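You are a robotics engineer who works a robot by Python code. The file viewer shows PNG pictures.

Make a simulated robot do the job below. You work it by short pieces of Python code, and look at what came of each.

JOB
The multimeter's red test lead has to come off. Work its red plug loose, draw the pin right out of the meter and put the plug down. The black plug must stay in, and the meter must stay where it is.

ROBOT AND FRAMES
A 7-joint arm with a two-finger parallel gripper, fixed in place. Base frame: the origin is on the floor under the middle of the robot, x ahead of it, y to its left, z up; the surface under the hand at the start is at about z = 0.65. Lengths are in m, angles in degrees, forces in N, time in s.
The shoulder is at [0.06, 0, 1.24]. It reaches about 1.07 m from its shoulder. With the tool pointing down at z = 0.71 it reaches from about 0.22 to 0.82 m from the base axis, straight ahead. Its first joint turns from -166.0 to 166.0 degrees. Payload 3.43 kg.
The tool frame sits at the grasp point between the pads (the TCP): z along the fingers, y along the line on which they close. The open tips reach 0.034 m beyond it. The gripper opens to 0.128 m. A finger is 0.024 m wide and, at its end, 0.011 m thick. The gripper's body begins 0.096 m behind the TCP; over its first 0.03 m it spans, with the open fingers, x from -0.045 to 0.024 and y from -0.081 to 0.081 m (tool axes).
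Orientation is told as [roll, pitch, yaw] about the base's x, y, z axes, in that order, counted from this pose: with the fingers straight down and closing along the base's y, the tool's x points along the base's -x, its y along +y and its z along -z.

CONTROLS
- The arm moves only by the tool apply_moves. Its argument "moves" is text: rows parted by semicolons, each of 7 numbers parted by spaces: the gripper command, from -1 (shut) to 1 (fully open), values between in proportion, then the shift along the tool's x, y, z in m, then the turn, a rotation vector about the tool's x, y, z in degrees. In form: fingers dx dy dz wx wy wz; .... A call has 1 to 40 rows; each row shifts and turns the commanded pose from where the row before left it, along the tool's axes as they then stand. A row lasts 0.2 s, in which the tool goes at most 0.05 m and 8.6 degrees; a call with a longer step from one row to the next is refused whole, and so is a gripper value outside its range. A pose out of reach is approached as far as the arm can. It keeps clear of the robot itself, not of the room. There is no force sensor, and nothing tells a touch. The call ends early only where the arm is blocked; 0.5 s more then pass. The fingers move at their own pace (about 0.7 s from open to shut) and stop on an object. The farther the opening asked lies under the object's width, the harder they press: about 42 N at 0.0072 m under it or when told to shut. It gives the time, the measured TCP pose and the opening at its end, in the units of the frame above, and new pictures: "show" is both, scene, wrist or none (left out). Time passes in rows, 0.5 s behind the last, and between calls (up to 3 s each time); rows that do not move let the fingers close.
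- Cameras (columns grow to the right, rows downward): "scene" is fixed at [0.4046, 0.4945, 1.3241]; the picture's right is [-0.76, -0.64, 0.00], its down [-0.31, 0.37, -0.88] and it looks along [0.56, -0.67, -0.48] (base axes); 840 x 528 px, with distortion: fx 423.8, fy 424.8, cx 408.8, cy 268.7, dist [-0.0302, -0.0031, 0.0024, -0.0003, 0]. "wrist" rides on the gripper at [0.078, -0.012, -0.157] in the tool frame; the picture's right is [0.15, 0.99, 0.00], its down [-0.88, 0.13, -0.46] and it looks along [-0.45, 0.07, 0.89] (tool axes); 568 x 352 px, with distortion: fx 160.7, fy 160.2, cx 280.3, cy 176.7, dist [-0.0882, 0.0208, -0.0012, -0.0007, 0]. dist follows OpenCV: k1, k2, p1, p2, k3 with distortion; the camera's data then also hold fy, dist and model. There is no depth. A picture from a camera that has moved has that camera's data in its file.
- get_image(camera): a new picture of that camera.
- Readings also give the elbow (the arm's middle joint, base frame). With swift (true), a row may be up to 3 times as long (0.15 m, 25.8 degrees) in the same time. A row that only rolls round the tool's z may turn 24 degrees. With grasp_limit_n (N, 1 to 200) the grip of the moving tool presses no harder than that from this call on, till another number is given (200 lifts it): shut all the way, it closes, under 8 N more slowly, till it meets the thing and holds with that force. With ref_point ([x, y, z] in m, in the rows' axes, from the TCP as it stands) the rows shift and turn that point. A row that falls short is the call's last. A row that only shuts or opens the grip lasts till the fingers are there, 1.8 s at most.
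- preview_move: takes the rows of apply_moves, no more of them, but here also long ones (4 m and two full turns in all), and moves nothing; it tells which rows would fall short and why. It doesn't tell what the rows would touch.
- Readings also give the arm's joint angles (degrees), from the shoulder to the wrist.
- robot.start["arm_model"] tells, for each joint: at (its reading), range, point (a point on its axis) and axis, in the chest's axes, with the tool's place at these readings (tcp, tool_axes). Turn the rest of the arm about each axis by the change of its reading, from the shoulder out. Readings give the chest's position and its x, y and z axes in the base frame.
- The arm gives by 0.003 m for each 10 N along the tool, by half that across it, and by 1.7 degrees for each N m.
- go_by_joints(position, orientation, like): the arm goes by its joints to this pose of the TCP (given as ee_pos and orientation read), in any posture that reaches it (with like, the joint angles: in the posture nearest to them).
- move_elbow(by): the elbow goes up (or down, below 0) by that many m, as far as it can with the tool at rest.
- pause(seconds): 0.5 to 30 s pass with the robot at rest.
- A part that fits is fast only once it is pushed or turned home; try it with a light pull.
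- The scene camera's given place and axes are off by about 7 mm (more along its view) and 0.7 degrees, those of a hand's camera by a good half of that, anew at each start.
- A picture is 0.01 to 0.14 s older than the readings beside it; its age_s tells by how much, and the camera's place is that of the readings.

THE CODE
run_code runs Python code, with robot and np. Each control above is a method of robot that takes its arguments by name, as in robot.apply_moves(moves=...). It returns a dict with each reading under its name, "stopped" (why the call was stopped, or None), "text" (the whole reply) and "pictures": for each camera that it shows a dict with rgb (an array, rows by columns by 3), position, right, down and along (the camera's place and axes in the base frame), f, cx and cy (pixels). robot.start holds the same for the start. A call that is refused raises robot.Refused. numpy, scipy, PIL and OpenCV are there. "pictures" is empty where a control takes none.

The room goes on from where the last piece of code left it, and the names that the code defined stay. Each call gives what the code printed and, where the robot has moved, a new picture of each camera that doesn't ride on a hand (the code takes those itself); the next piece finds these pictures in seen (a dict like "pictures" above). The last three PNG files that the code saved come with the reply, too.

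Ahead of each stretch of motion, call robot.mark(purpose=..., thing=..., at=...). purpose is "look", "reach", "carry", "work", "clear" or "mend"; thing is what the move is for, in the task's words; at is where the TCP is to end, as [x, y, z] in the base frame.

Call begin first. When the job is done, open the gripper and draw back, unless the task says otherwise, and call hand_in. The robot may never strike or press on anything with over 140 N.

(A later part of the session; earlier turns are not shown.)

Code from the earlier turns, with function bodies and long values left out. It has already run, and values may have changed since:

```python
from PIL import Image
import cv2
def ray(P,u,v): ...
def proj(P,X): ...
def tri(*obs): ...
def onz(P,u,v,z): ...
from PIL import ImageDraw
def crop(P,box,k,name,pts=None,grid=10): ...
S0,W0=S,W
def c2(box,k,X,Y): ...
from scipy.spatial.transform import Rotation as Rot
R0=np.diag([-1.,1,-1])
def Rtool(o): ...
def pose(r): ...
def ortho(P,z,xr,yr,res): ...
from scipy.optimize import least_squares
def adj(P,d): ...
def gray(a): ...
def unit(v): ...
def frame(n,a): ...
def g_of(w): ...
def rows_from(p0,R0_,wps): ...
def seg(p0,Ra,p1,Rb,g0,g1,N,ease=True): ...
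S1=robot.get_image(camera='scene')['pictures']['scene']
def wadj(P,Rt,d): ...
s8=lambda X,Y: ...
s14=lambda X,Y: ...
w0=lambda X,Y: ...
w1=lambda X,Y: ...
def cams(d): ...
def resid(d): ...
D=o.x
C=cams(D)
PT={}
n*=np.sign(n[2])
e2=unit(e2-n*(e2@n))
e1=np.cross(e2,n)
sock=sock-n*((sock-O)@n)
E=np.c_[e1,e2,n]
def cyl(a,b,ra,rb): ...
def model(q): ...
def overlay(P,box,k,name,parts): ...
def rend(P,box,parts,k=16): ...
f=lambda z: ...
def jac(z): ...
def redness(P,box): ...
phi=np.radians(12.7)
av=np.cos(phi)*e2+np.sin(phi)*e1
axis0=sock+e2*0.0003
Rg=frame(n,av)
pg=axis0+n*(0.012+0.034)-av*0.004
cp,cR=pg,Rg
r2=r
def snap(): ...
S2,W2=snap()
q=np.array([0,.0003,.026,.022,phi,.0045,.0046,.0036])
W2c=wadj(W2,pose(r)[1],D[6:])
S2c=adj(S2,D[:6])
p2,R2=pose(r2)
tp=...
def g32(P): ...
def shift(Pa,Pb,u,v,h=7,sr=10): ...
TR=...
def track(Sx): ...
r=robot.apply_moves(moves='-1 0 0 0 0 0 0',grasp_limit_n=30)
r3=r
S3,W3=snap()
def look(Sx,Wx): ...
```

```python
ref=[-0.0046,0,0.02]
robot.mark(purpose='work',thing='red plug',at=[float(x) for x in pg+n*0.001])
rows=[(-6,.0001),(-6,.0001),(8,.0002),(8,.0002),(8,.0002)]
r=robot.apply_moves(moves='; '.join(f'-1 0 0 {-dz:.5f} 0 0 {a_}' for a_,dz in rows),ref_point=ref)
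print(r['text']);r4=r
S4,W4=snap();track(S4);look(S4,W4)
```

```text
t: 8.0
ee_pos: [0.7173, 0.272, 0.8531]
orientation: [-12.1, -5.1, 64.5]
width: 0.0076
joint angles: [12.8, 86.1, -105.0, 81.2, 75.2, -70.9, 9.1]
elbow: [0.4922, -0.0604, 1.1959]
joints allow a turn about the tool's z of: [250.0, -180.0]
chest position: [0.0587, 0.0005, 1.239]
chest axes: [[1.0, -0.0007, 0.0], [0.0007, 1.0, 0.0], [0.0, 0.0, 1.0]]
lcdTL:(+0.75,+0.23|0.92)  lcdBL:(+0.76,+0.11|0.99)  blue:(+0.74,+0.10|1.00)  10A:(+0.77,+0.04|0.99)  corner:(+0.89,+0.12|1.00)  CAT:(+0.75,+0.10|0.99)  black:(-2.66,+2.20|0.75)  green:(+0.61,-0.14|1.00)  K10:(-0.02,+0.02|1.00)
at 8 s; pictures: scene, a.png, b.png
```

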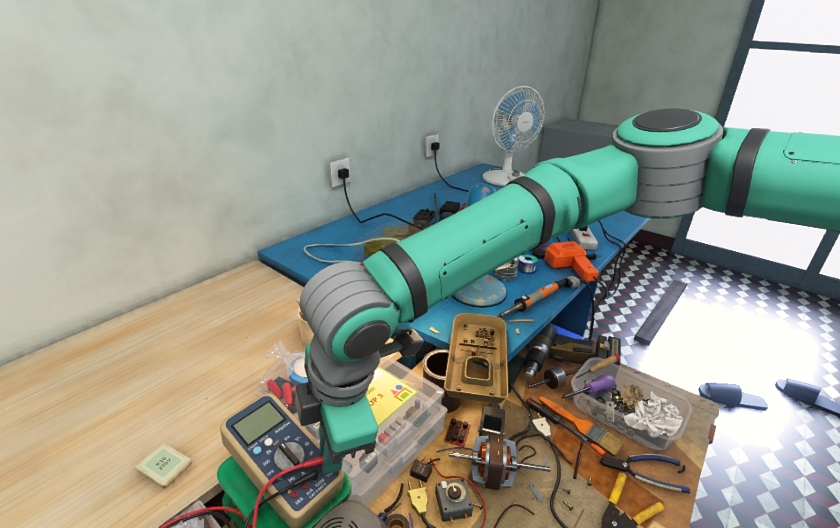

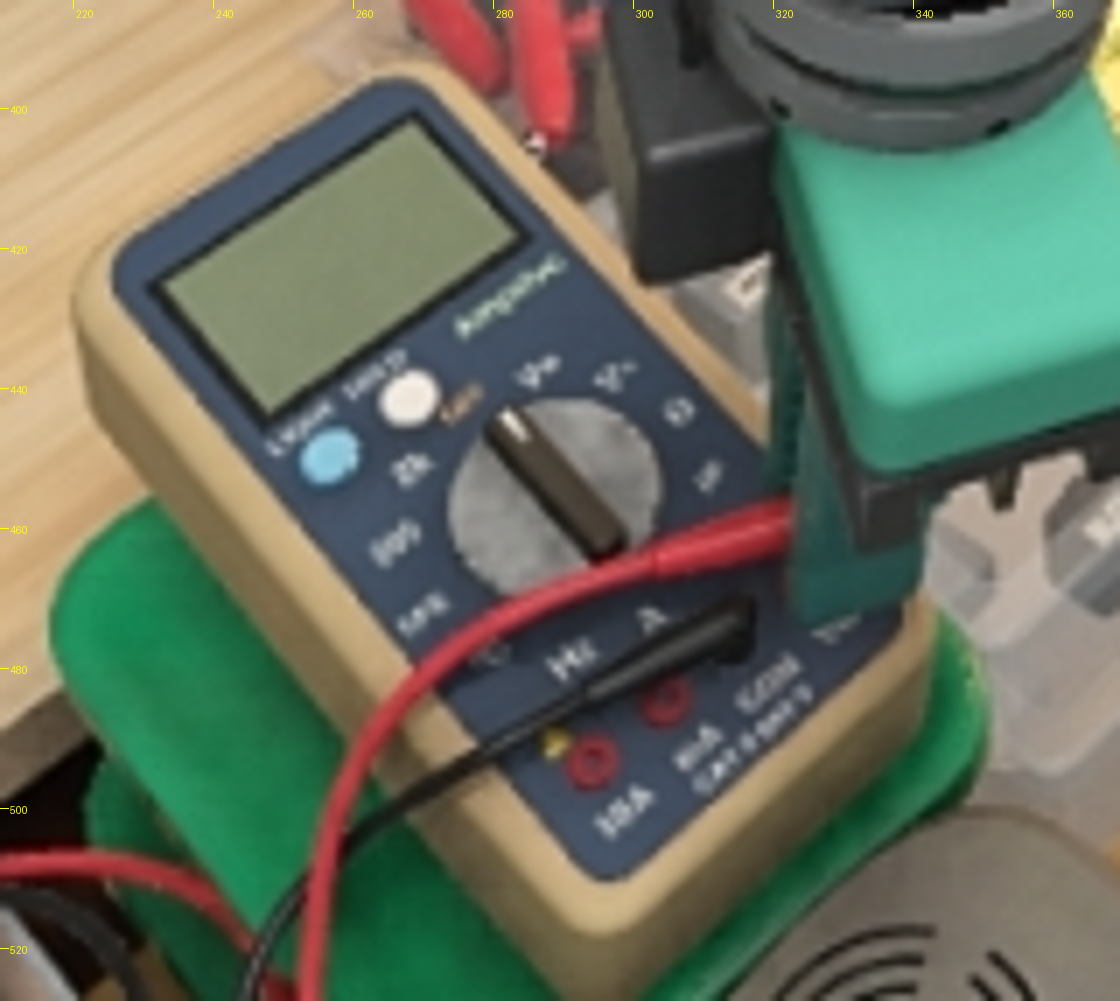

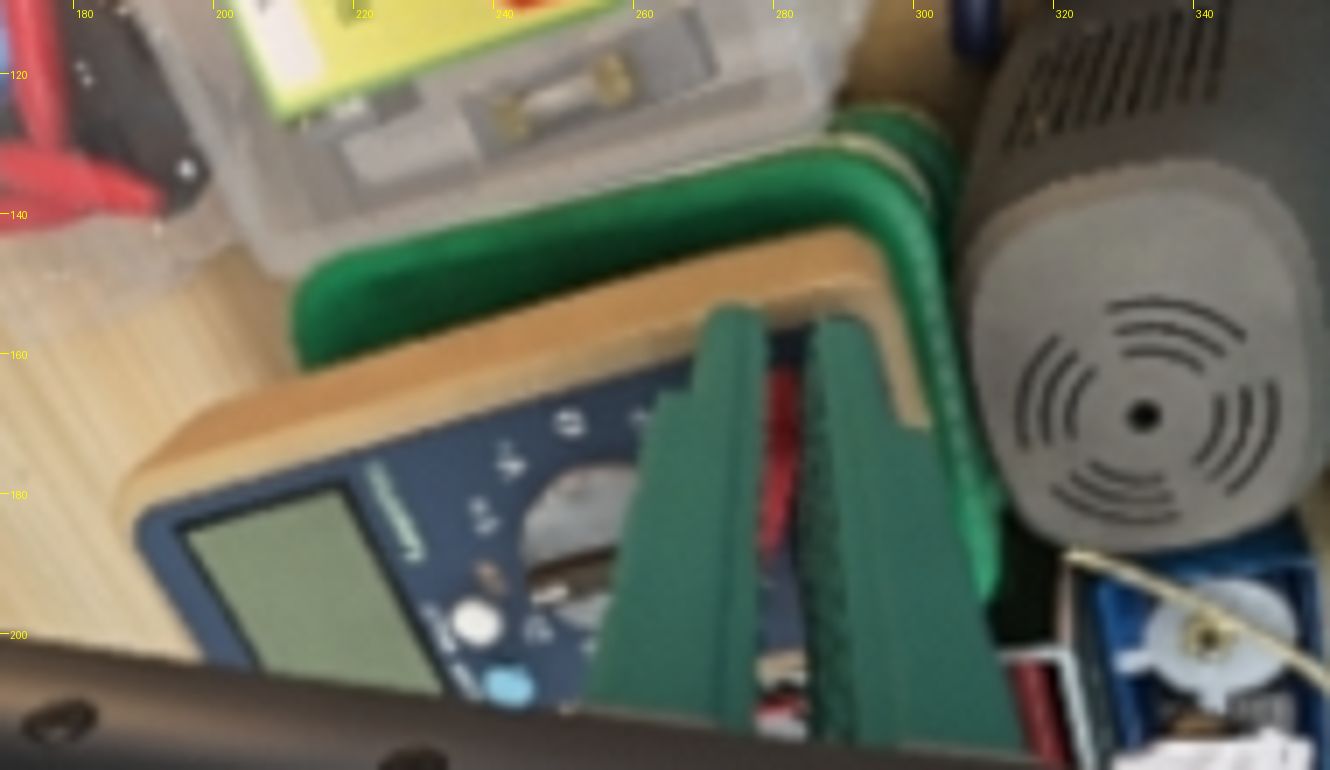

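```python
lift=0.0008
def wig(rows):
    global lift
    lift+=sum(d for _,d in rows)
    robot.mark(purpose='work',thing='red plug',at=[float(x) for x in pg+n*lift])
    r=robot.apply_moves(moves='; '.join(f'-1 0 0 {-dz:.5f} 0 0 {a_}' for a_,dz in rows),ref_point=ref)
    pp,RR=pose(r);print(r['t'],r['ee_pos'],r['orientation'],r['width'],r['stopped'],'lift',round(lift,4),'axis',((pp+RR@np.array([-.0046,0,0])-axis0)@E*1000-[0,0,46]).round(1))
    return r
TR['black']=(302,480);TR.pop('lcdTL')
r5=wig([(-8,.0005)]*3+[(8,.0005)]*3)
S5,W5=snap();track(S5);look(S5,W5)
```

```text
9.6 [0.7166, 0.2769, 0.8546] [-12.0, -5.3, 64.6] 0.0076 None lift 0.0038 axis [0.3 1.7 2.3]
lcdBL:(+0.77,+0.10|0.99)  blue:(+0.75,+0.11|1.00)  10A:(+0.73,+0.12|0.99)  corner:(+0.86,+0.12|1.00)  CAT:(+0.75,+0.09|0.99)  black:(+4.19,-1.40|0.76)  green:(+0.65,-0.19|1.00)  K10:(-0.02,-0.03|1.00)
at 10 s; pictures: scene, a.png, b.png
```

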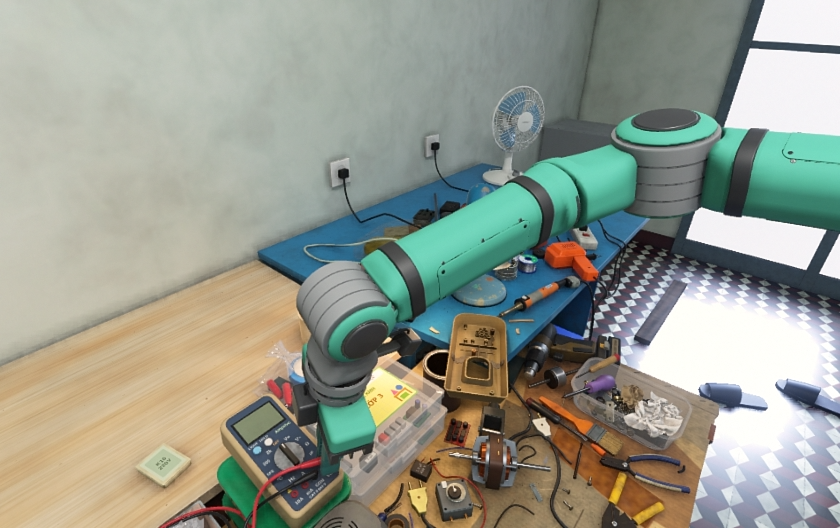

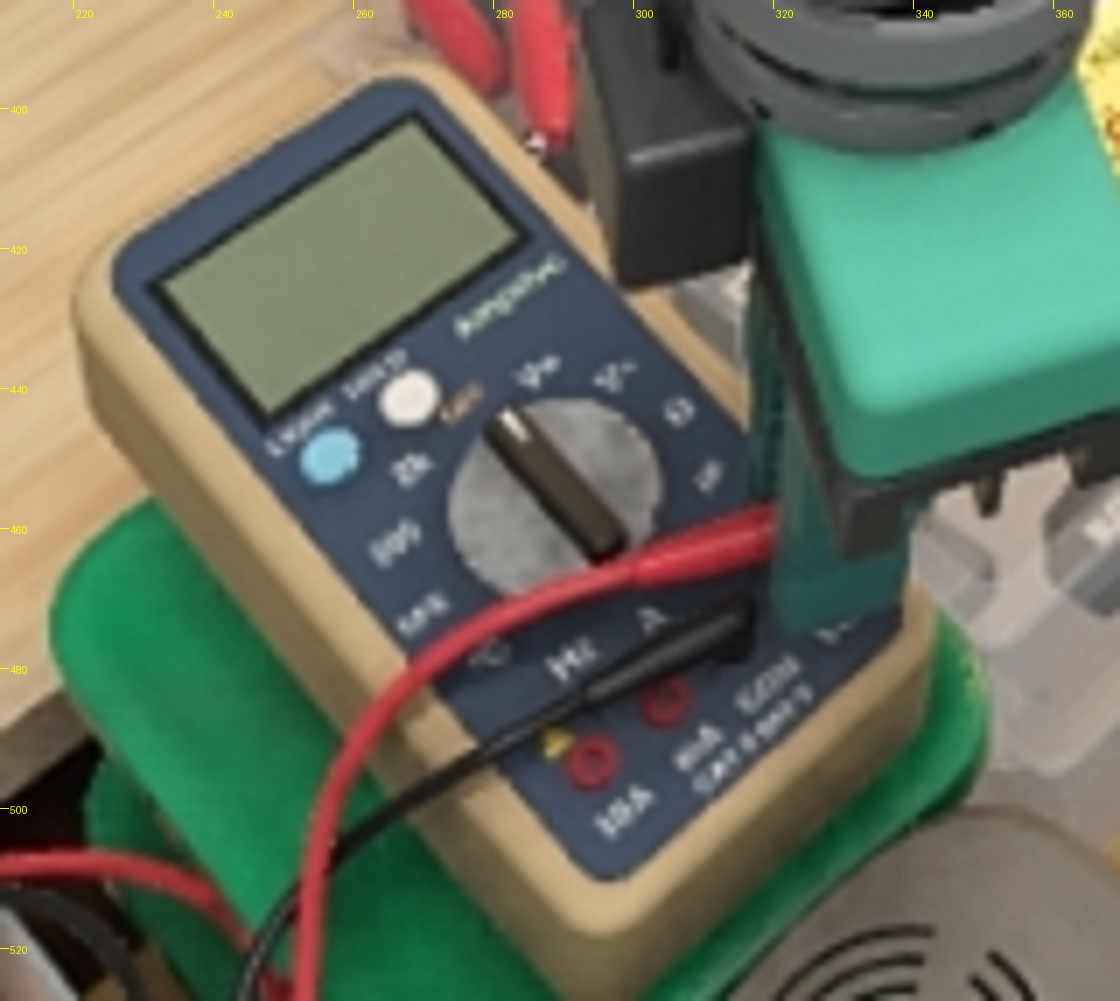

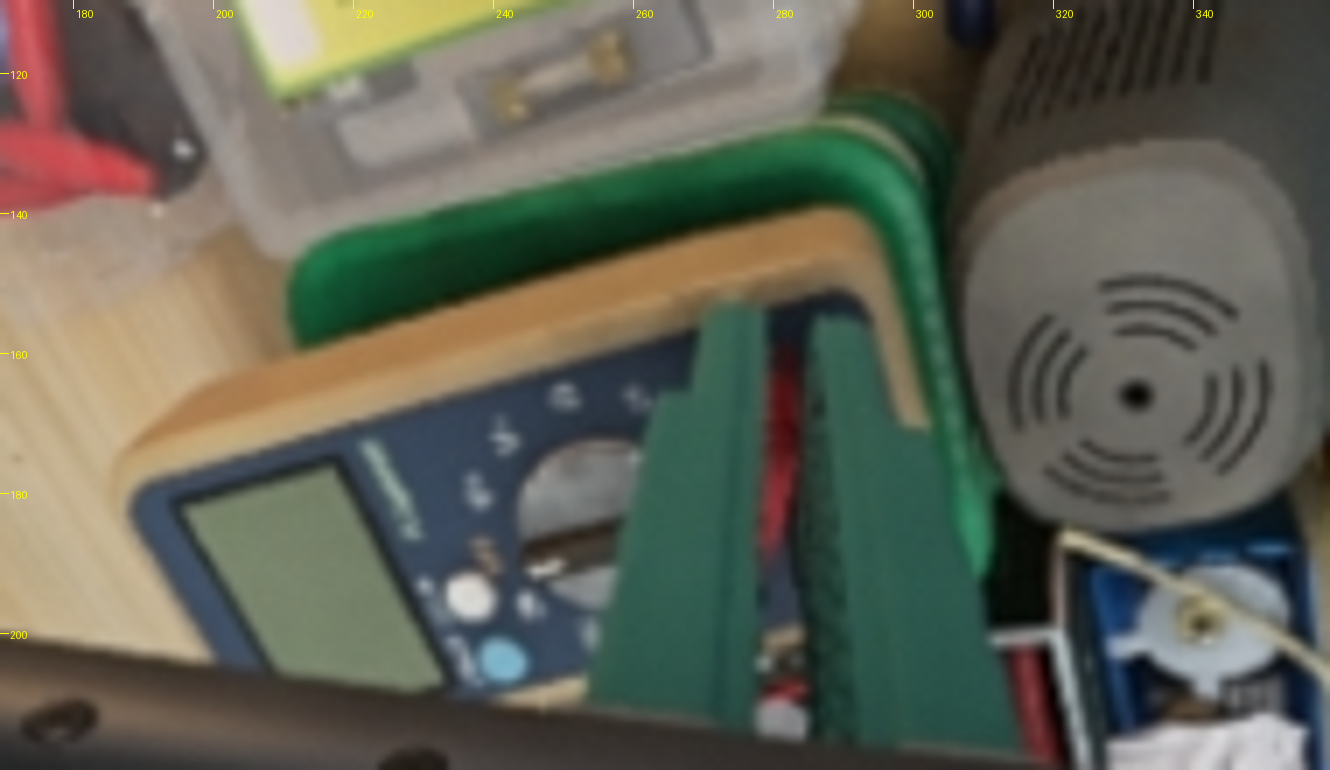

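```python
print(r4['text']);print(r5['text'])
for rr in (r2,r3,r4,r5):
    pp,RR=pose(rr);print(((pp+RR@np.array([-.0046,0,0])-axis0)@E*1000-[0,0,46]).round(1))
def tile(Ps,box,k,name):
    ims=[cv2.resize(P['rgb'][box[1]:box[3],box[0]:box[2]],None,fx=k,fy=k,interpolation=cv2.INTER_CUBIC) for P in Ps]
    im=np.hstack([np.pad(i,((0,0),(0,6),(0,0))) for i in ims]);im=(255*(im/255.)**.75).astype(np.uint8)
    Image.fromarray(im).save(name)
tile([S3,S4,S5],(295,445,340,490),11,'a.png')
tile([W2,W3,W4,W5],(268,148,294,198),15,'b.png')
print('hand',shift(S4,S5,335,478,5),shift(S4,S5,345,451,6),'relief',shift(S4,S5,304,465,4))
```

```text
t: 8.0
ee_pos: [0.7173, 0.272, 0.8531]
orientation: [-12.1, -5.1, 64.5]
width: 0.0076
joint angles: [12.8, 86.1, -105.0, 81.2, 75.2, -70.9, 9.1]
elbow: [0.4922, -0.0604, 1.1959]
joints allow a turn about the tool's z of: [250.0, -180.0]
chest position: [0.0587, 0.0005, 1.239]
chest axes: [[1.0, -0.0007, 0.0], [0.0007, 1.0, 0.0], [0.0, 0.0, 1.0]]
t: 9.6
ee_pos: [0.7166, 0.2769, 0.8546]
orientation: [-12.0, -5.3, 64.6]
width: 0.0076
joint angles: [12.6, 86.1, -104.5, 81.3, 75.2, -71.3, 9.0]
elbow: [0.4889, -0.0541, 1.1959]
joints allow a turn about the tool's z of: [250.0, -180.0]
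chest position: [0.0594, 0.0005, 1.2405]
chest axes: [[1.0, 0.0004, 0.0], [-0.0004, 1.0, 0.0], [0.0, 0.0, 1.0]]
[ 0.7 -0.2 -1.2]
[-1.4 -1.5 -1.2]
[ 0.7 -3.2  0.6]
[0.3 1.7 2.3]
hand (array([-0.44053173,  0.48209286], dtype=float32), 0.9948578407081231) (array([-1.8668785,  0.6260557], dtype=float32), 0.9938075129069401) relief (array([0.03401089, 0.6058922 ], dtype=float32), 0.97362319915238)
at 10 s; pictures: a.png, b.png
```

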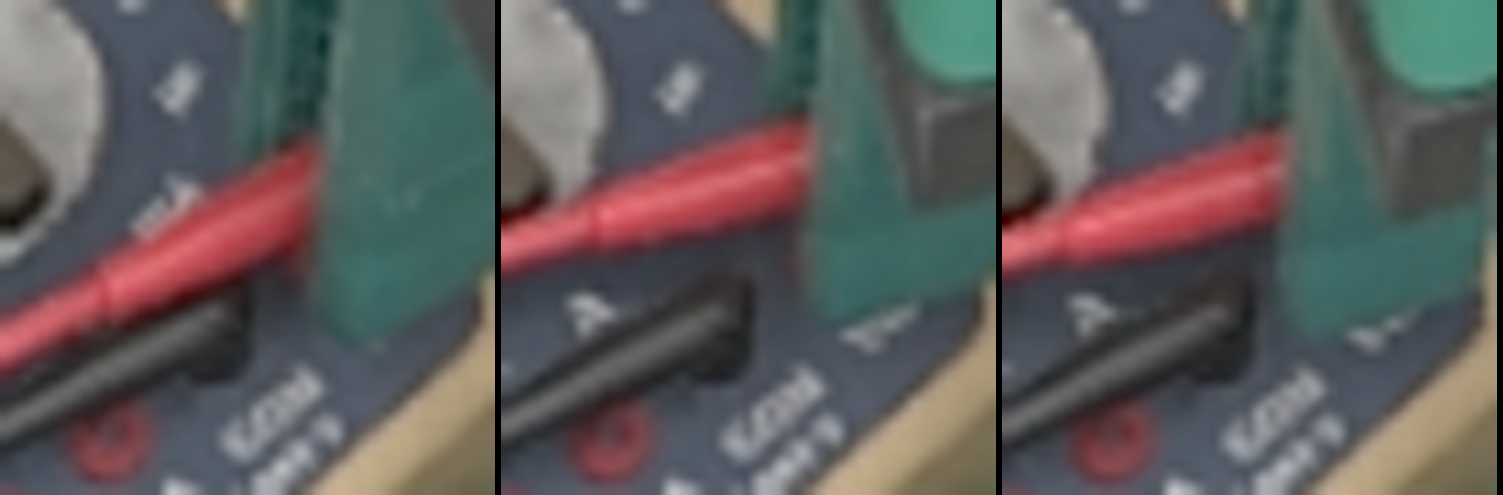

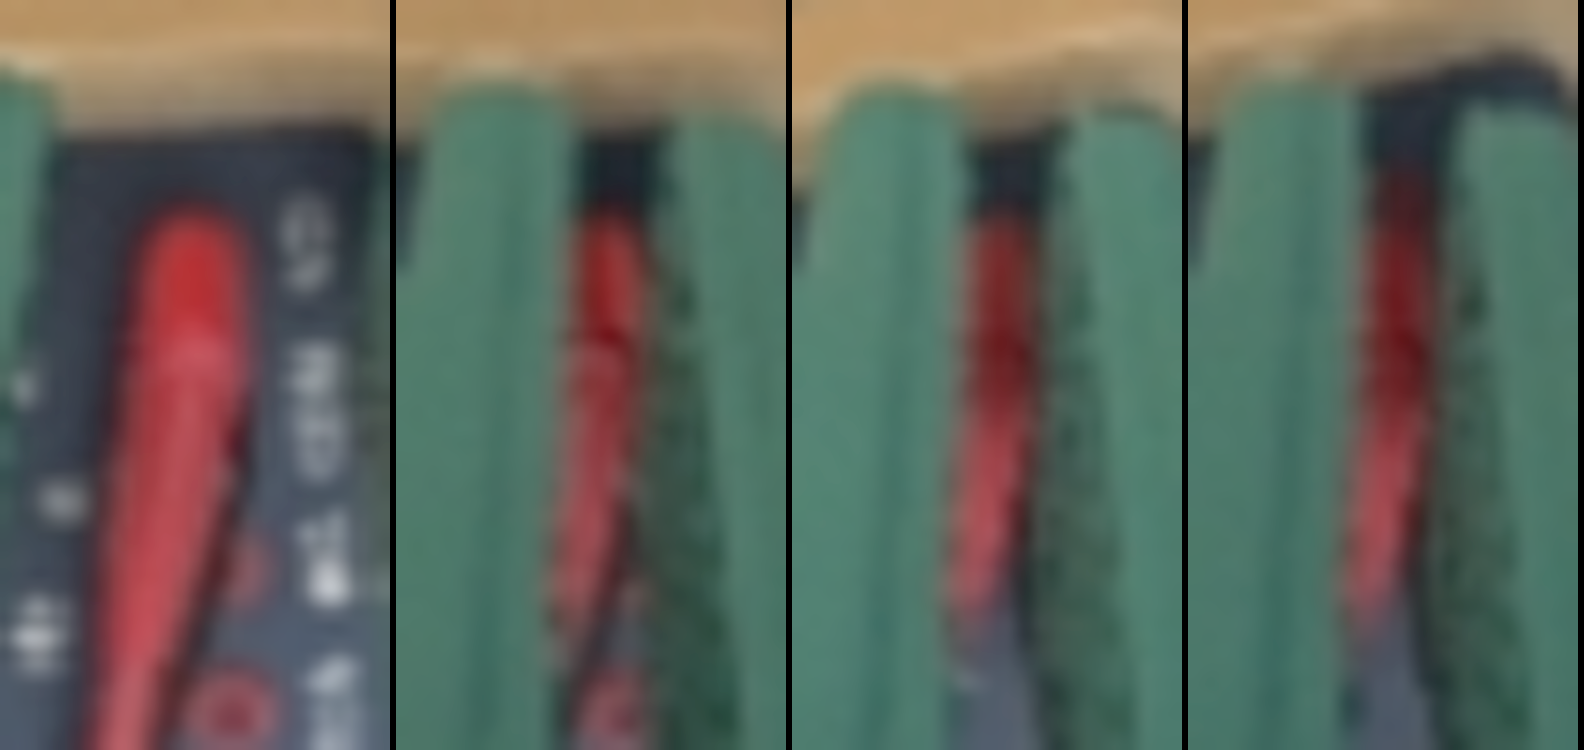

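```python
from scipy.ndimage import map_coordinates
gx,gy=np.meshgrid(np.arange(.036,.142,.001),np.arange(-.012,.030,.001));
G=np.c_[gx.ravel(),gy.ravel()];G=G[np.hypot(G[:,0]-.048,G[:,1]-.025)>.024]
GX=sock+G[:,:1]*e1+G[:,1:]*e2
def samp(P,X):
    uv=proj(P,X);return map_coordinates(g32(P),[uv[:,1],uv[:,0]],order=1),uv
ref_i,_=samp(W2c,GX)
def rel(Wx,rr):
    pp,RR=pose(rr);Wc=wadj(Wx,RR,D[6:])
    _,uv=samp(Wc,GX);ok=(uv[:,1]<192+(uv[:,0]-180)*.1)&(uv[:,0]<262)
    def f(d):
        a_=samp(Wc,GX[ok]-E@d*.001)[0];b_=ref_i[ok]
        return (a_-a_.mean())/a_.std()-(b_-b_.mean())/b_.std()
    best=min((least_squares(f,x0,diff_step=None,x_scale=1,jac=lambda d:np.array([(f(d+.2*e)-f(d-.2*e))/.4 for e in np.eye(3)]).T) for x0 in([0,0,0.],[0,2.,0],[0,-2.,0])),key=lambda o:o.cost)
    return ((pp+RR@np.array([-.0046,0,0])-axis0)@E*1000-[0,0,46]+best.x).round(1),round(best.cost/ok.sum(),3)
for Wx,rr in((W2,r2),(W3,r3),(W4,r4),(W5,r5)): print(rel(Wx,rr))
```

```text
(array([ 0.7, -0.2, -1.2]), np.float64(0.0))
(array([-0.7, -1. , -1.1]), np.float64(0.009))
(array([ 0.4, -3.5,  0.3]), np.float64(0.018))
(array([0.1, 0.6, 3.2]), np.float64(0.015))
at 10 s; pictures: none, as the robot has not moved
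```

```python
TR['black']=(312,476)
r6=wig([(-8,.001)]*3+[(8,.001)]*3)
S6,W6=snap();track(S6);print(rel(W6,r6));look(S6,W6)
tile([W3,W5,W6],(268,140,294,198),15,'c.png')
```

```text
11.2 [0.7147, 0.2757, 0.8623] [-12.2, -5.4, 64.5] 0.0076 None lift 0.0098 axis [ 0.2  0.4 10.2]
lcdBL:(+0.79,+0.10|0.99)  blue:(+0.74,+0.09|1.00)  10A:(+0.76,+0.09|0.99)  corner:(+0.84,+0.09|1.00)  CAT:(+0.74,+0.11|0.99)  black:(+0.37,+0.20|0.79)  green:(+0.62,-0.16|1.00)  K10:(-0.03,-0.02|1.00)
(array([ 0.3,  0.5, 11.7]), np.float64(0.016))
at 11 s; pictures: scene, a.png, b.png, c.png
```

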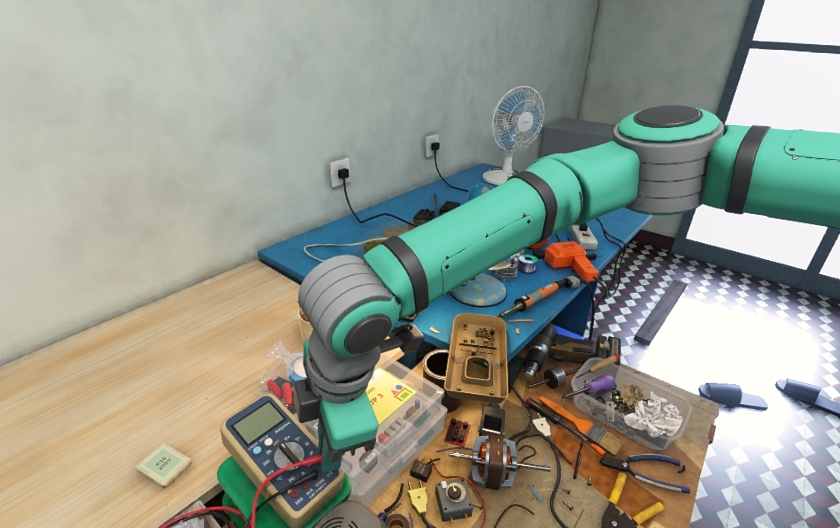

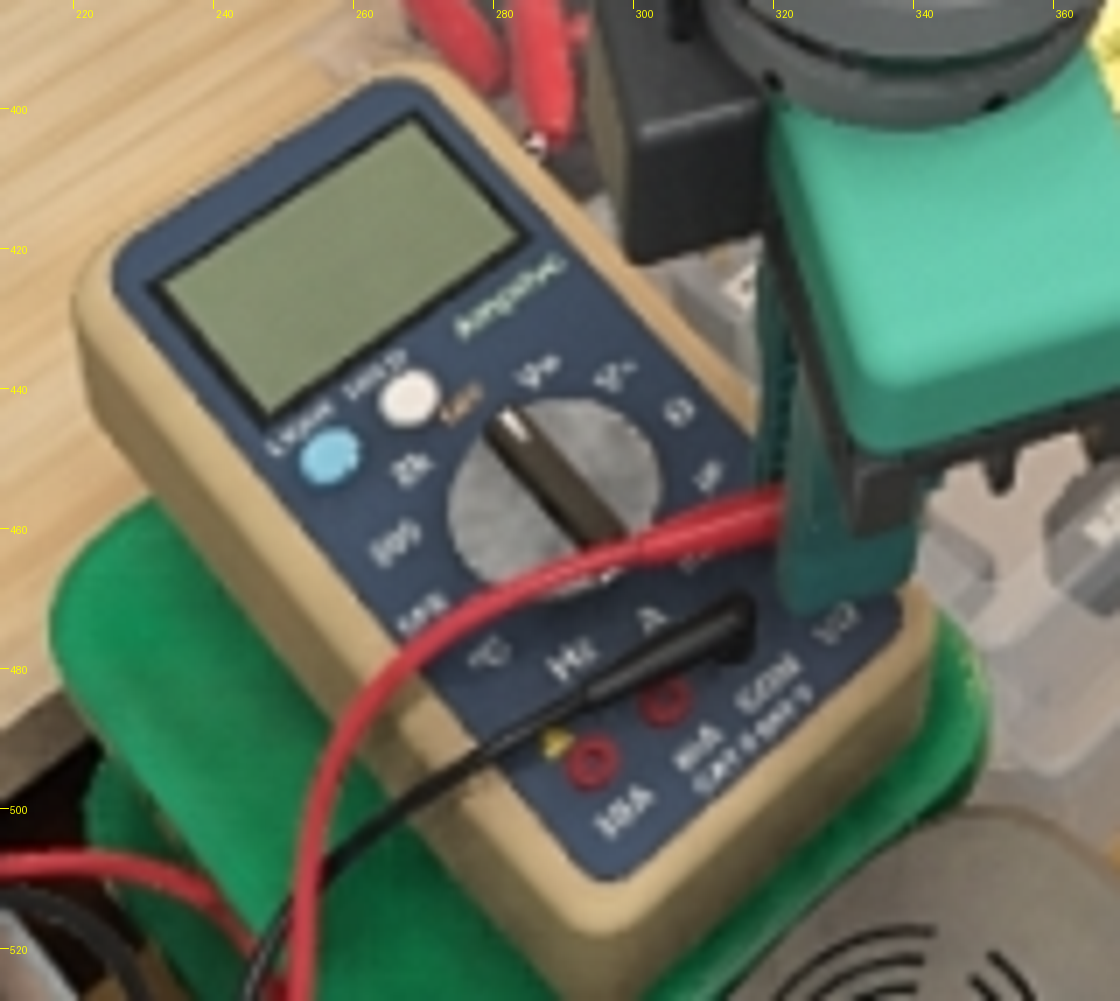

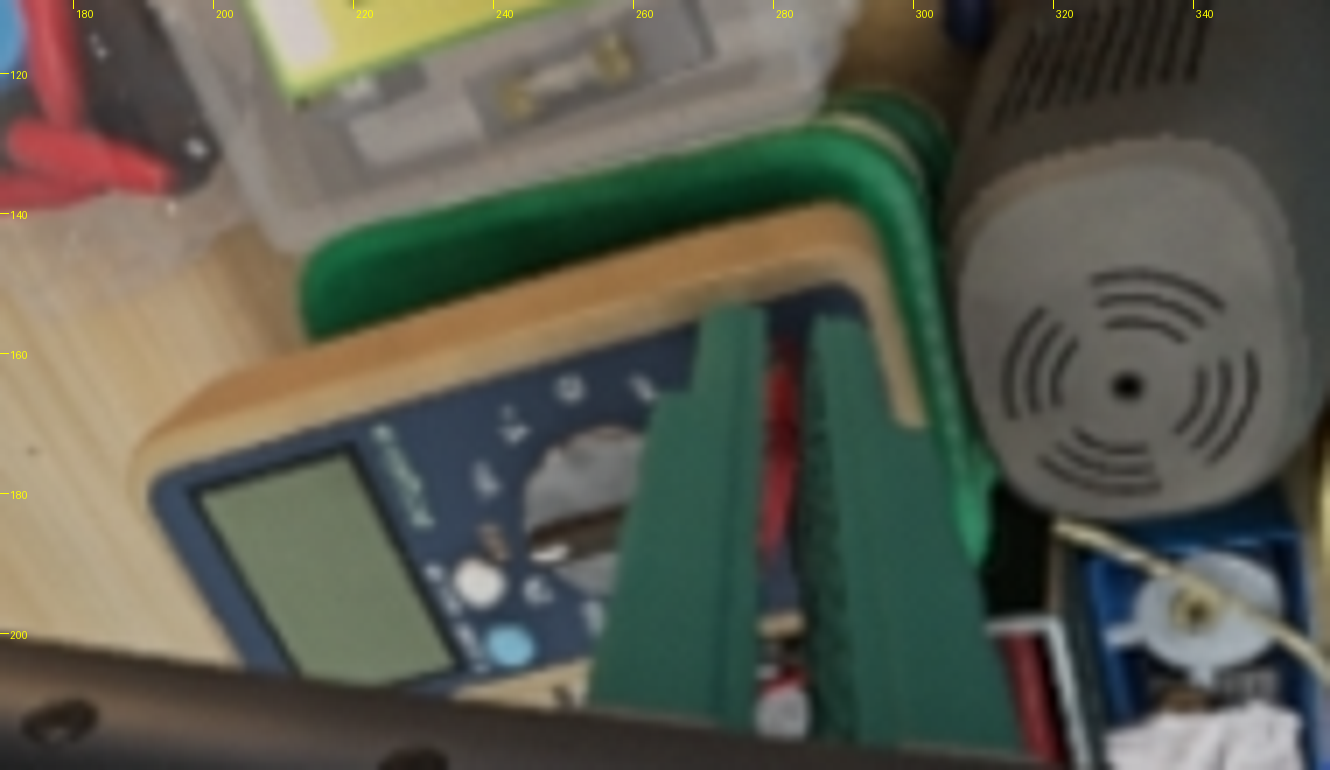

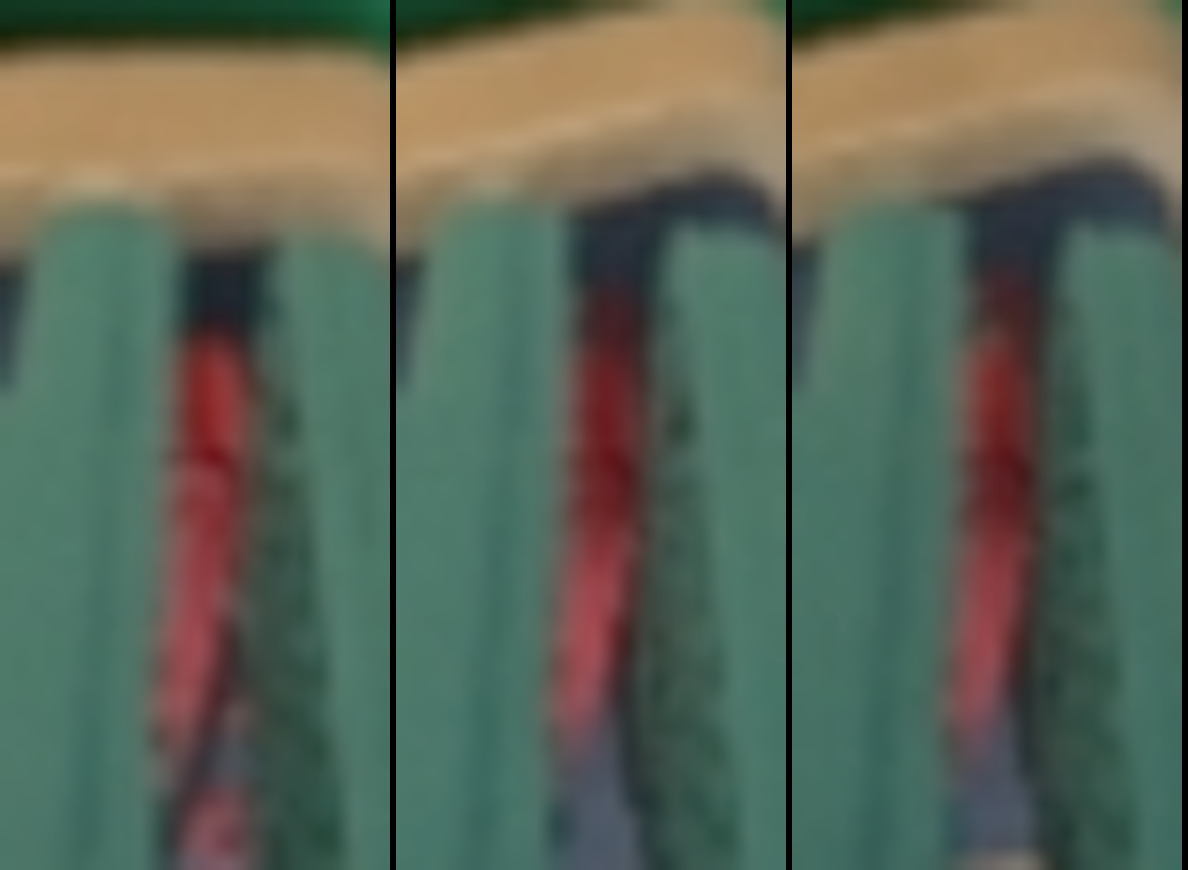

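```python
r7=wig([(-8,.0015)]*3+[(8,.002),(8,.003),(2,.004),(0,.006),(0,.006)])
S7,W7=snap();track(S7);look(S7,W7)
tile([W3,W6,W7],(268,135,294,198),15,'c.png')
```

```text
13.2 [0.7081, 0.2748, 0.8874] [-12.5, -4.1, 70.6] 0.0076 None lift 0.0353 axis [-0.9 -0.5 36.2]
lcdBL:(+0.77,+0.11|0.99)  blue:(+0.71,+0.07|1.00)  10A:(+0.76,+0.12|0.99)  corner:(+0.87,+0.04|1.00)  CAT:(+0.75,+0.07|0.99)  black:(+0.41,+0.19|0.82)  green:(+0.64,-0.12|1.00)  K10:(-0.02,+0.02|1.00)
at 13 s; pictures: scene, a.png, b.png, c.png
```

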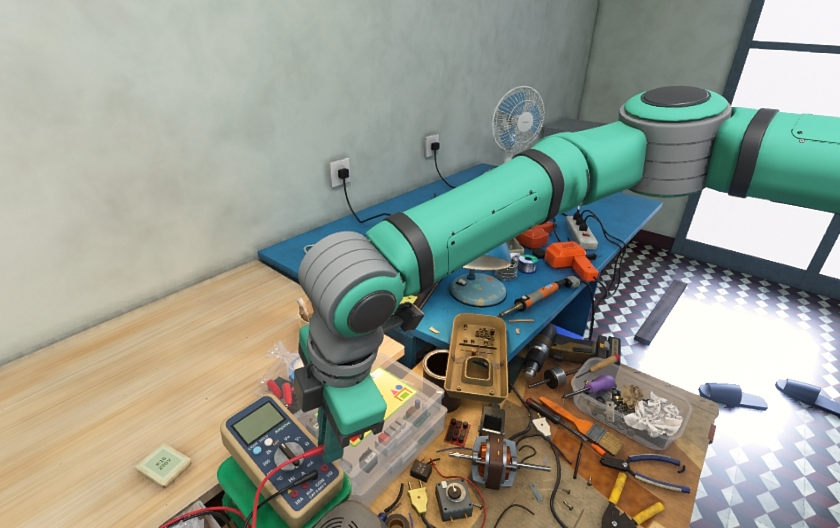

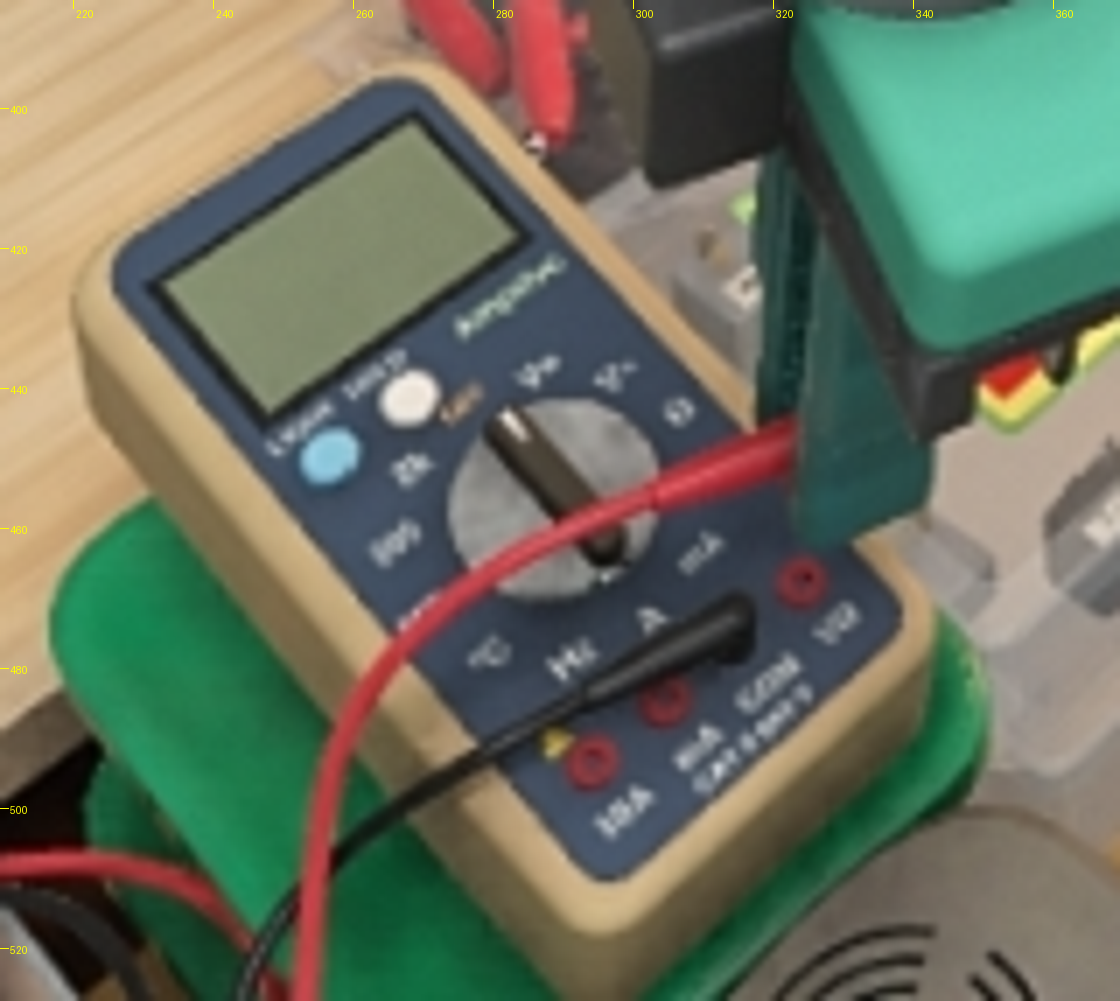

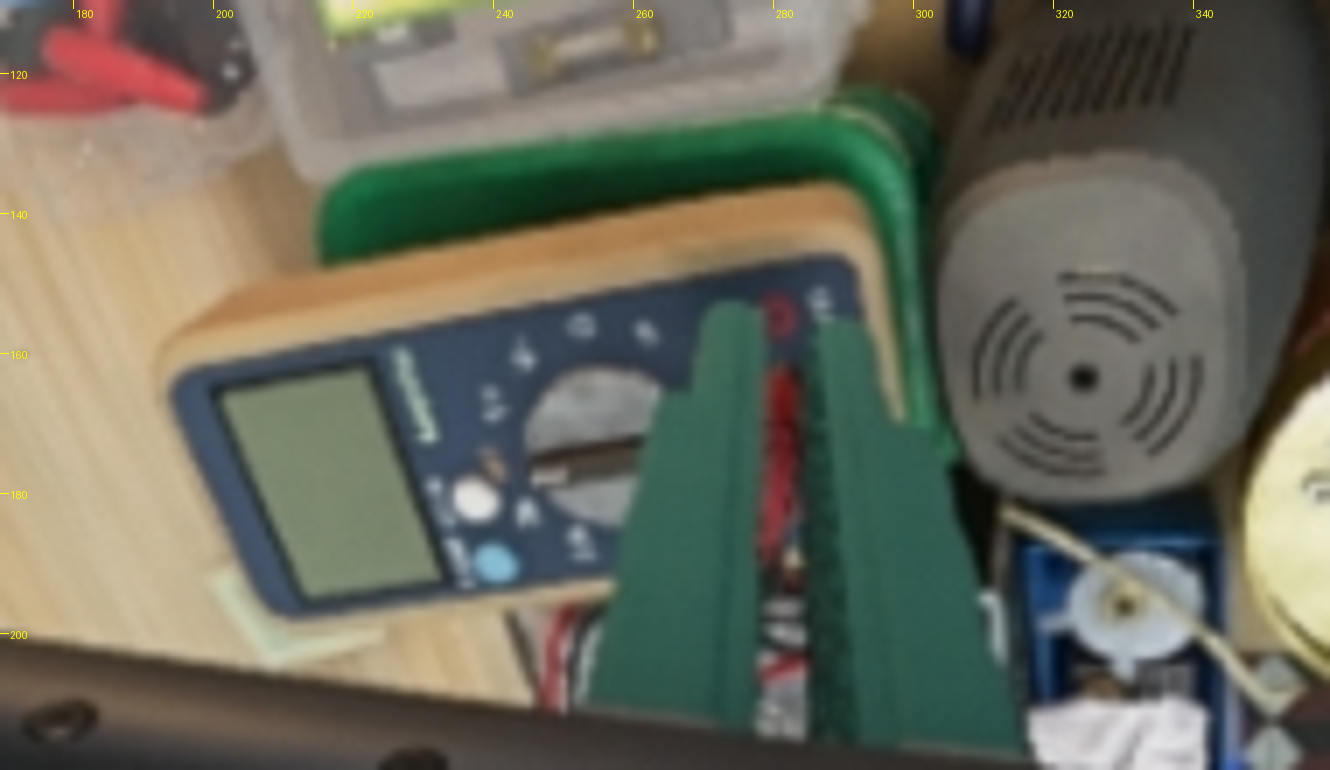

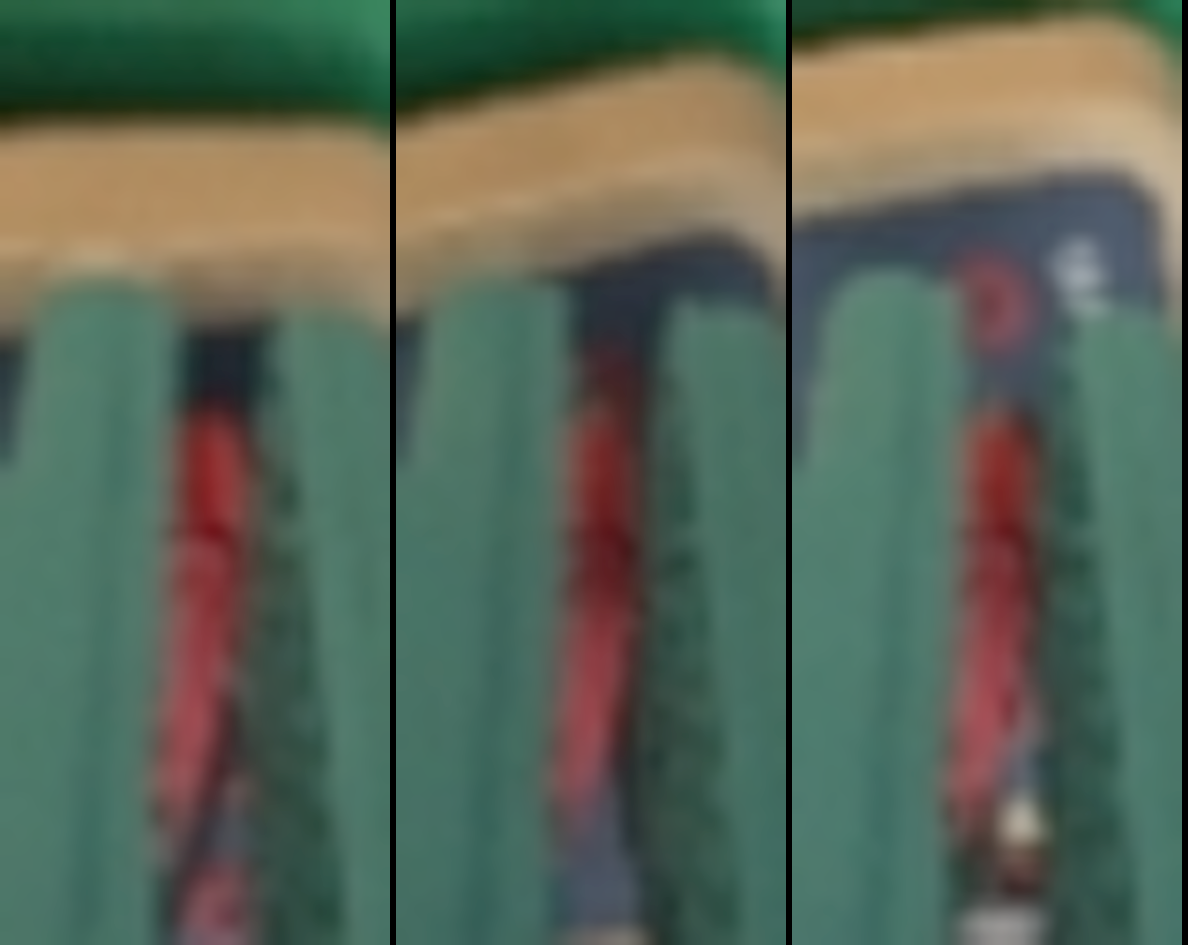

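```python
Image.fromarray(W7['rgb']).crop((150,30,480,230)).resize((1485,900),Image.BICUBIC).save('a.png')
crop(W0,(240,30,380,200),7,'b.png')
crop(S7,(140,440,400,528),6,'c.png',grid=20)
```

```text
at 13 s; pictures: a.png, b.png, c.png
```

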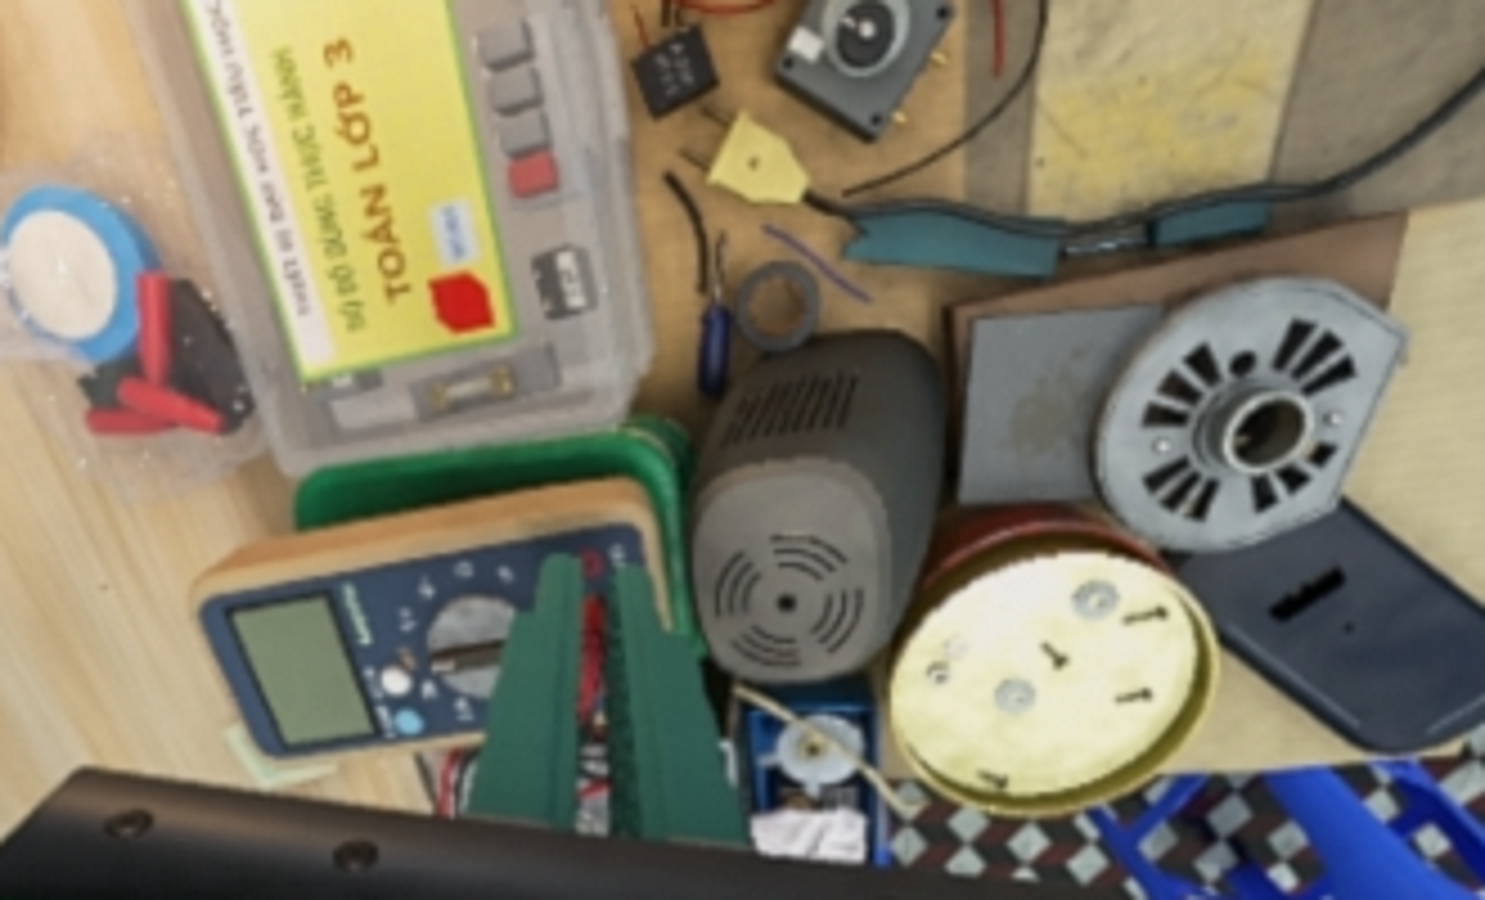

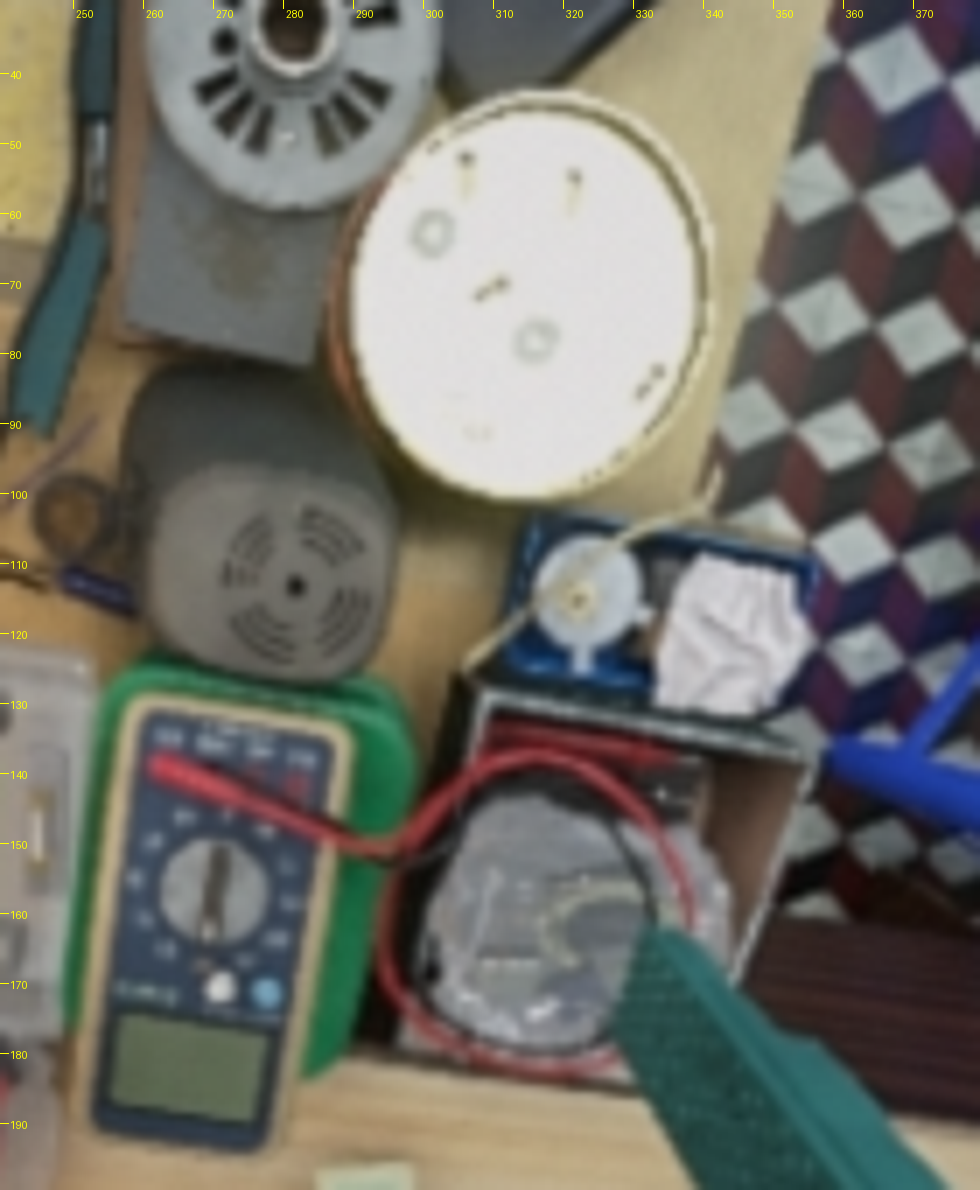

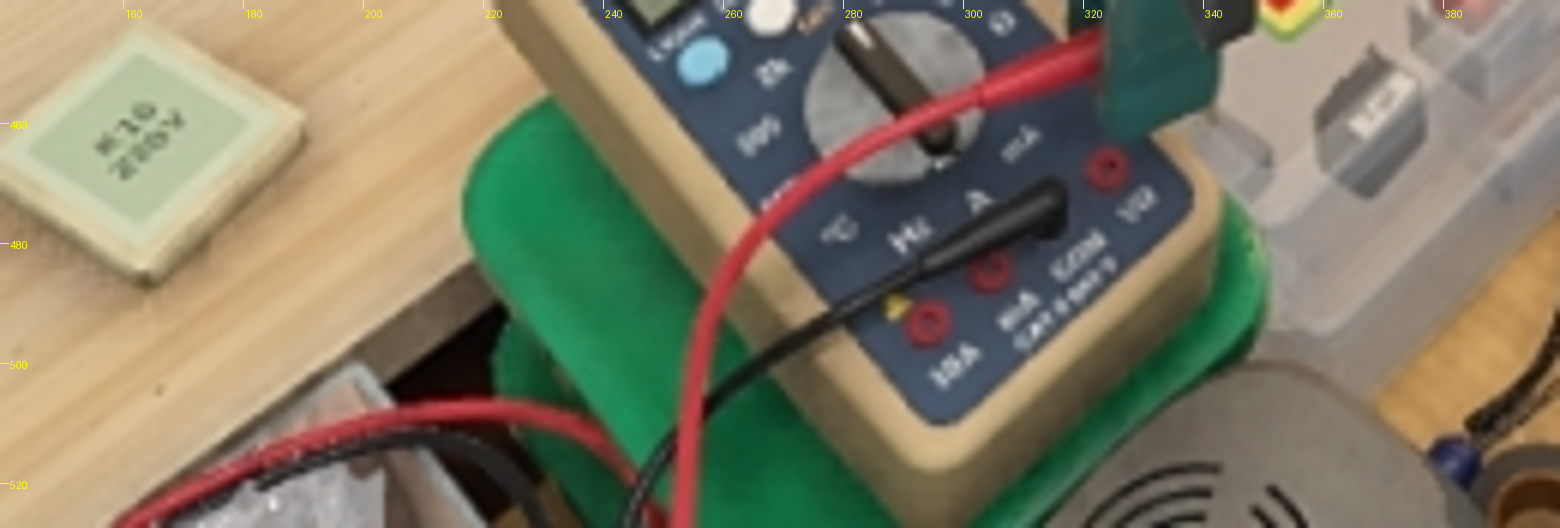

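```python
p7,R7=pose(r7);W7c=wadj(W7,R7,D[6:]);W4c=wadj(W4,pose(r4)[1],D[6:]);W3c=wadj(W3,pose(r3)[1],D[6:])
a7=lambda X,Y:c2((150,30),4.5,X,Y);b0=lambda X,Y:c2((240,30),7,X,Y);f1=lambda X,Y:c2((0,0),2.5,X,Y)
for nm,u0,u7,u1 in [('washer1',(432,233),(1094,601),(950,411)),('washer2',(536,341),(1014,694),(906,457)),('screwc',(492,290),(1055,656),(927,438)),('spk',(296,586),(786,602),(798,394)),('motor',(579,599),(813,748),None)]:
    ob=[(C['W0'],*b0(*u0)),(W7c,*a7(*u7))]+([(C['W1'],*f1(*u1))] if u1 else [])
    X,e=tri(*ob);print(nm,X.round(4),np.round(e,4))
def og(P,z,xr,yr,res=0.0005):
    im=Image.fromarray(ortho(P,z,xr,yr,res));d=ImageDraw.Draw(im)
    for x in np.arange(np.ceil(xr[0]*50)/50,xr[1],.02): Y=(xr[1]-x)/res;d.line([0,Y,8,Y],fill='cyan');d.text((10,Y-5),f'{x:.2f}',fill='cyan')
    for y in np.arange(np.ceil(yr[0]*50)/50,yr[1],.02): X=(yr[1]-y)/res;d.line([X,0,X,8],fill='cyan');d.text((X-10,10),f'{y:.2f}',fill='cyan')
    return np.array(im)
xr,yr=(0.60,0.73),(0.255,0.385)
Image.fromarray(np.hstack([og(P,.769,xr,yr,.0003) for P in (C['W0'],W3c,adj(S7,D[:6]))])).save('a.png')
xr,yr=(0.50,0.92),(0.24,0.54)
Image.fromarray(np.hstack([og(P,.75,xr,yr) for P in (C['W0'],C['W1'])])).save('b.png')
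```

```text
washer1 [0.5323 0.3516 0.7186] [0.0006 0.0015 0.0011]
washer2 [0.562  0.3996 0.716 ] [0.0007 0.0008 0.0001]
screwc [0.5473 0.3778 0.7195] [0.0001 0.0007 0.0007]
spk [0.6638 0.3185 0.7685] [0.0004 0.0009 0.0005]
motor [0.6573 0.4482 0.684 ] [0.0009 0.0009]
at 13 s; pictures: a.png, b.png
```

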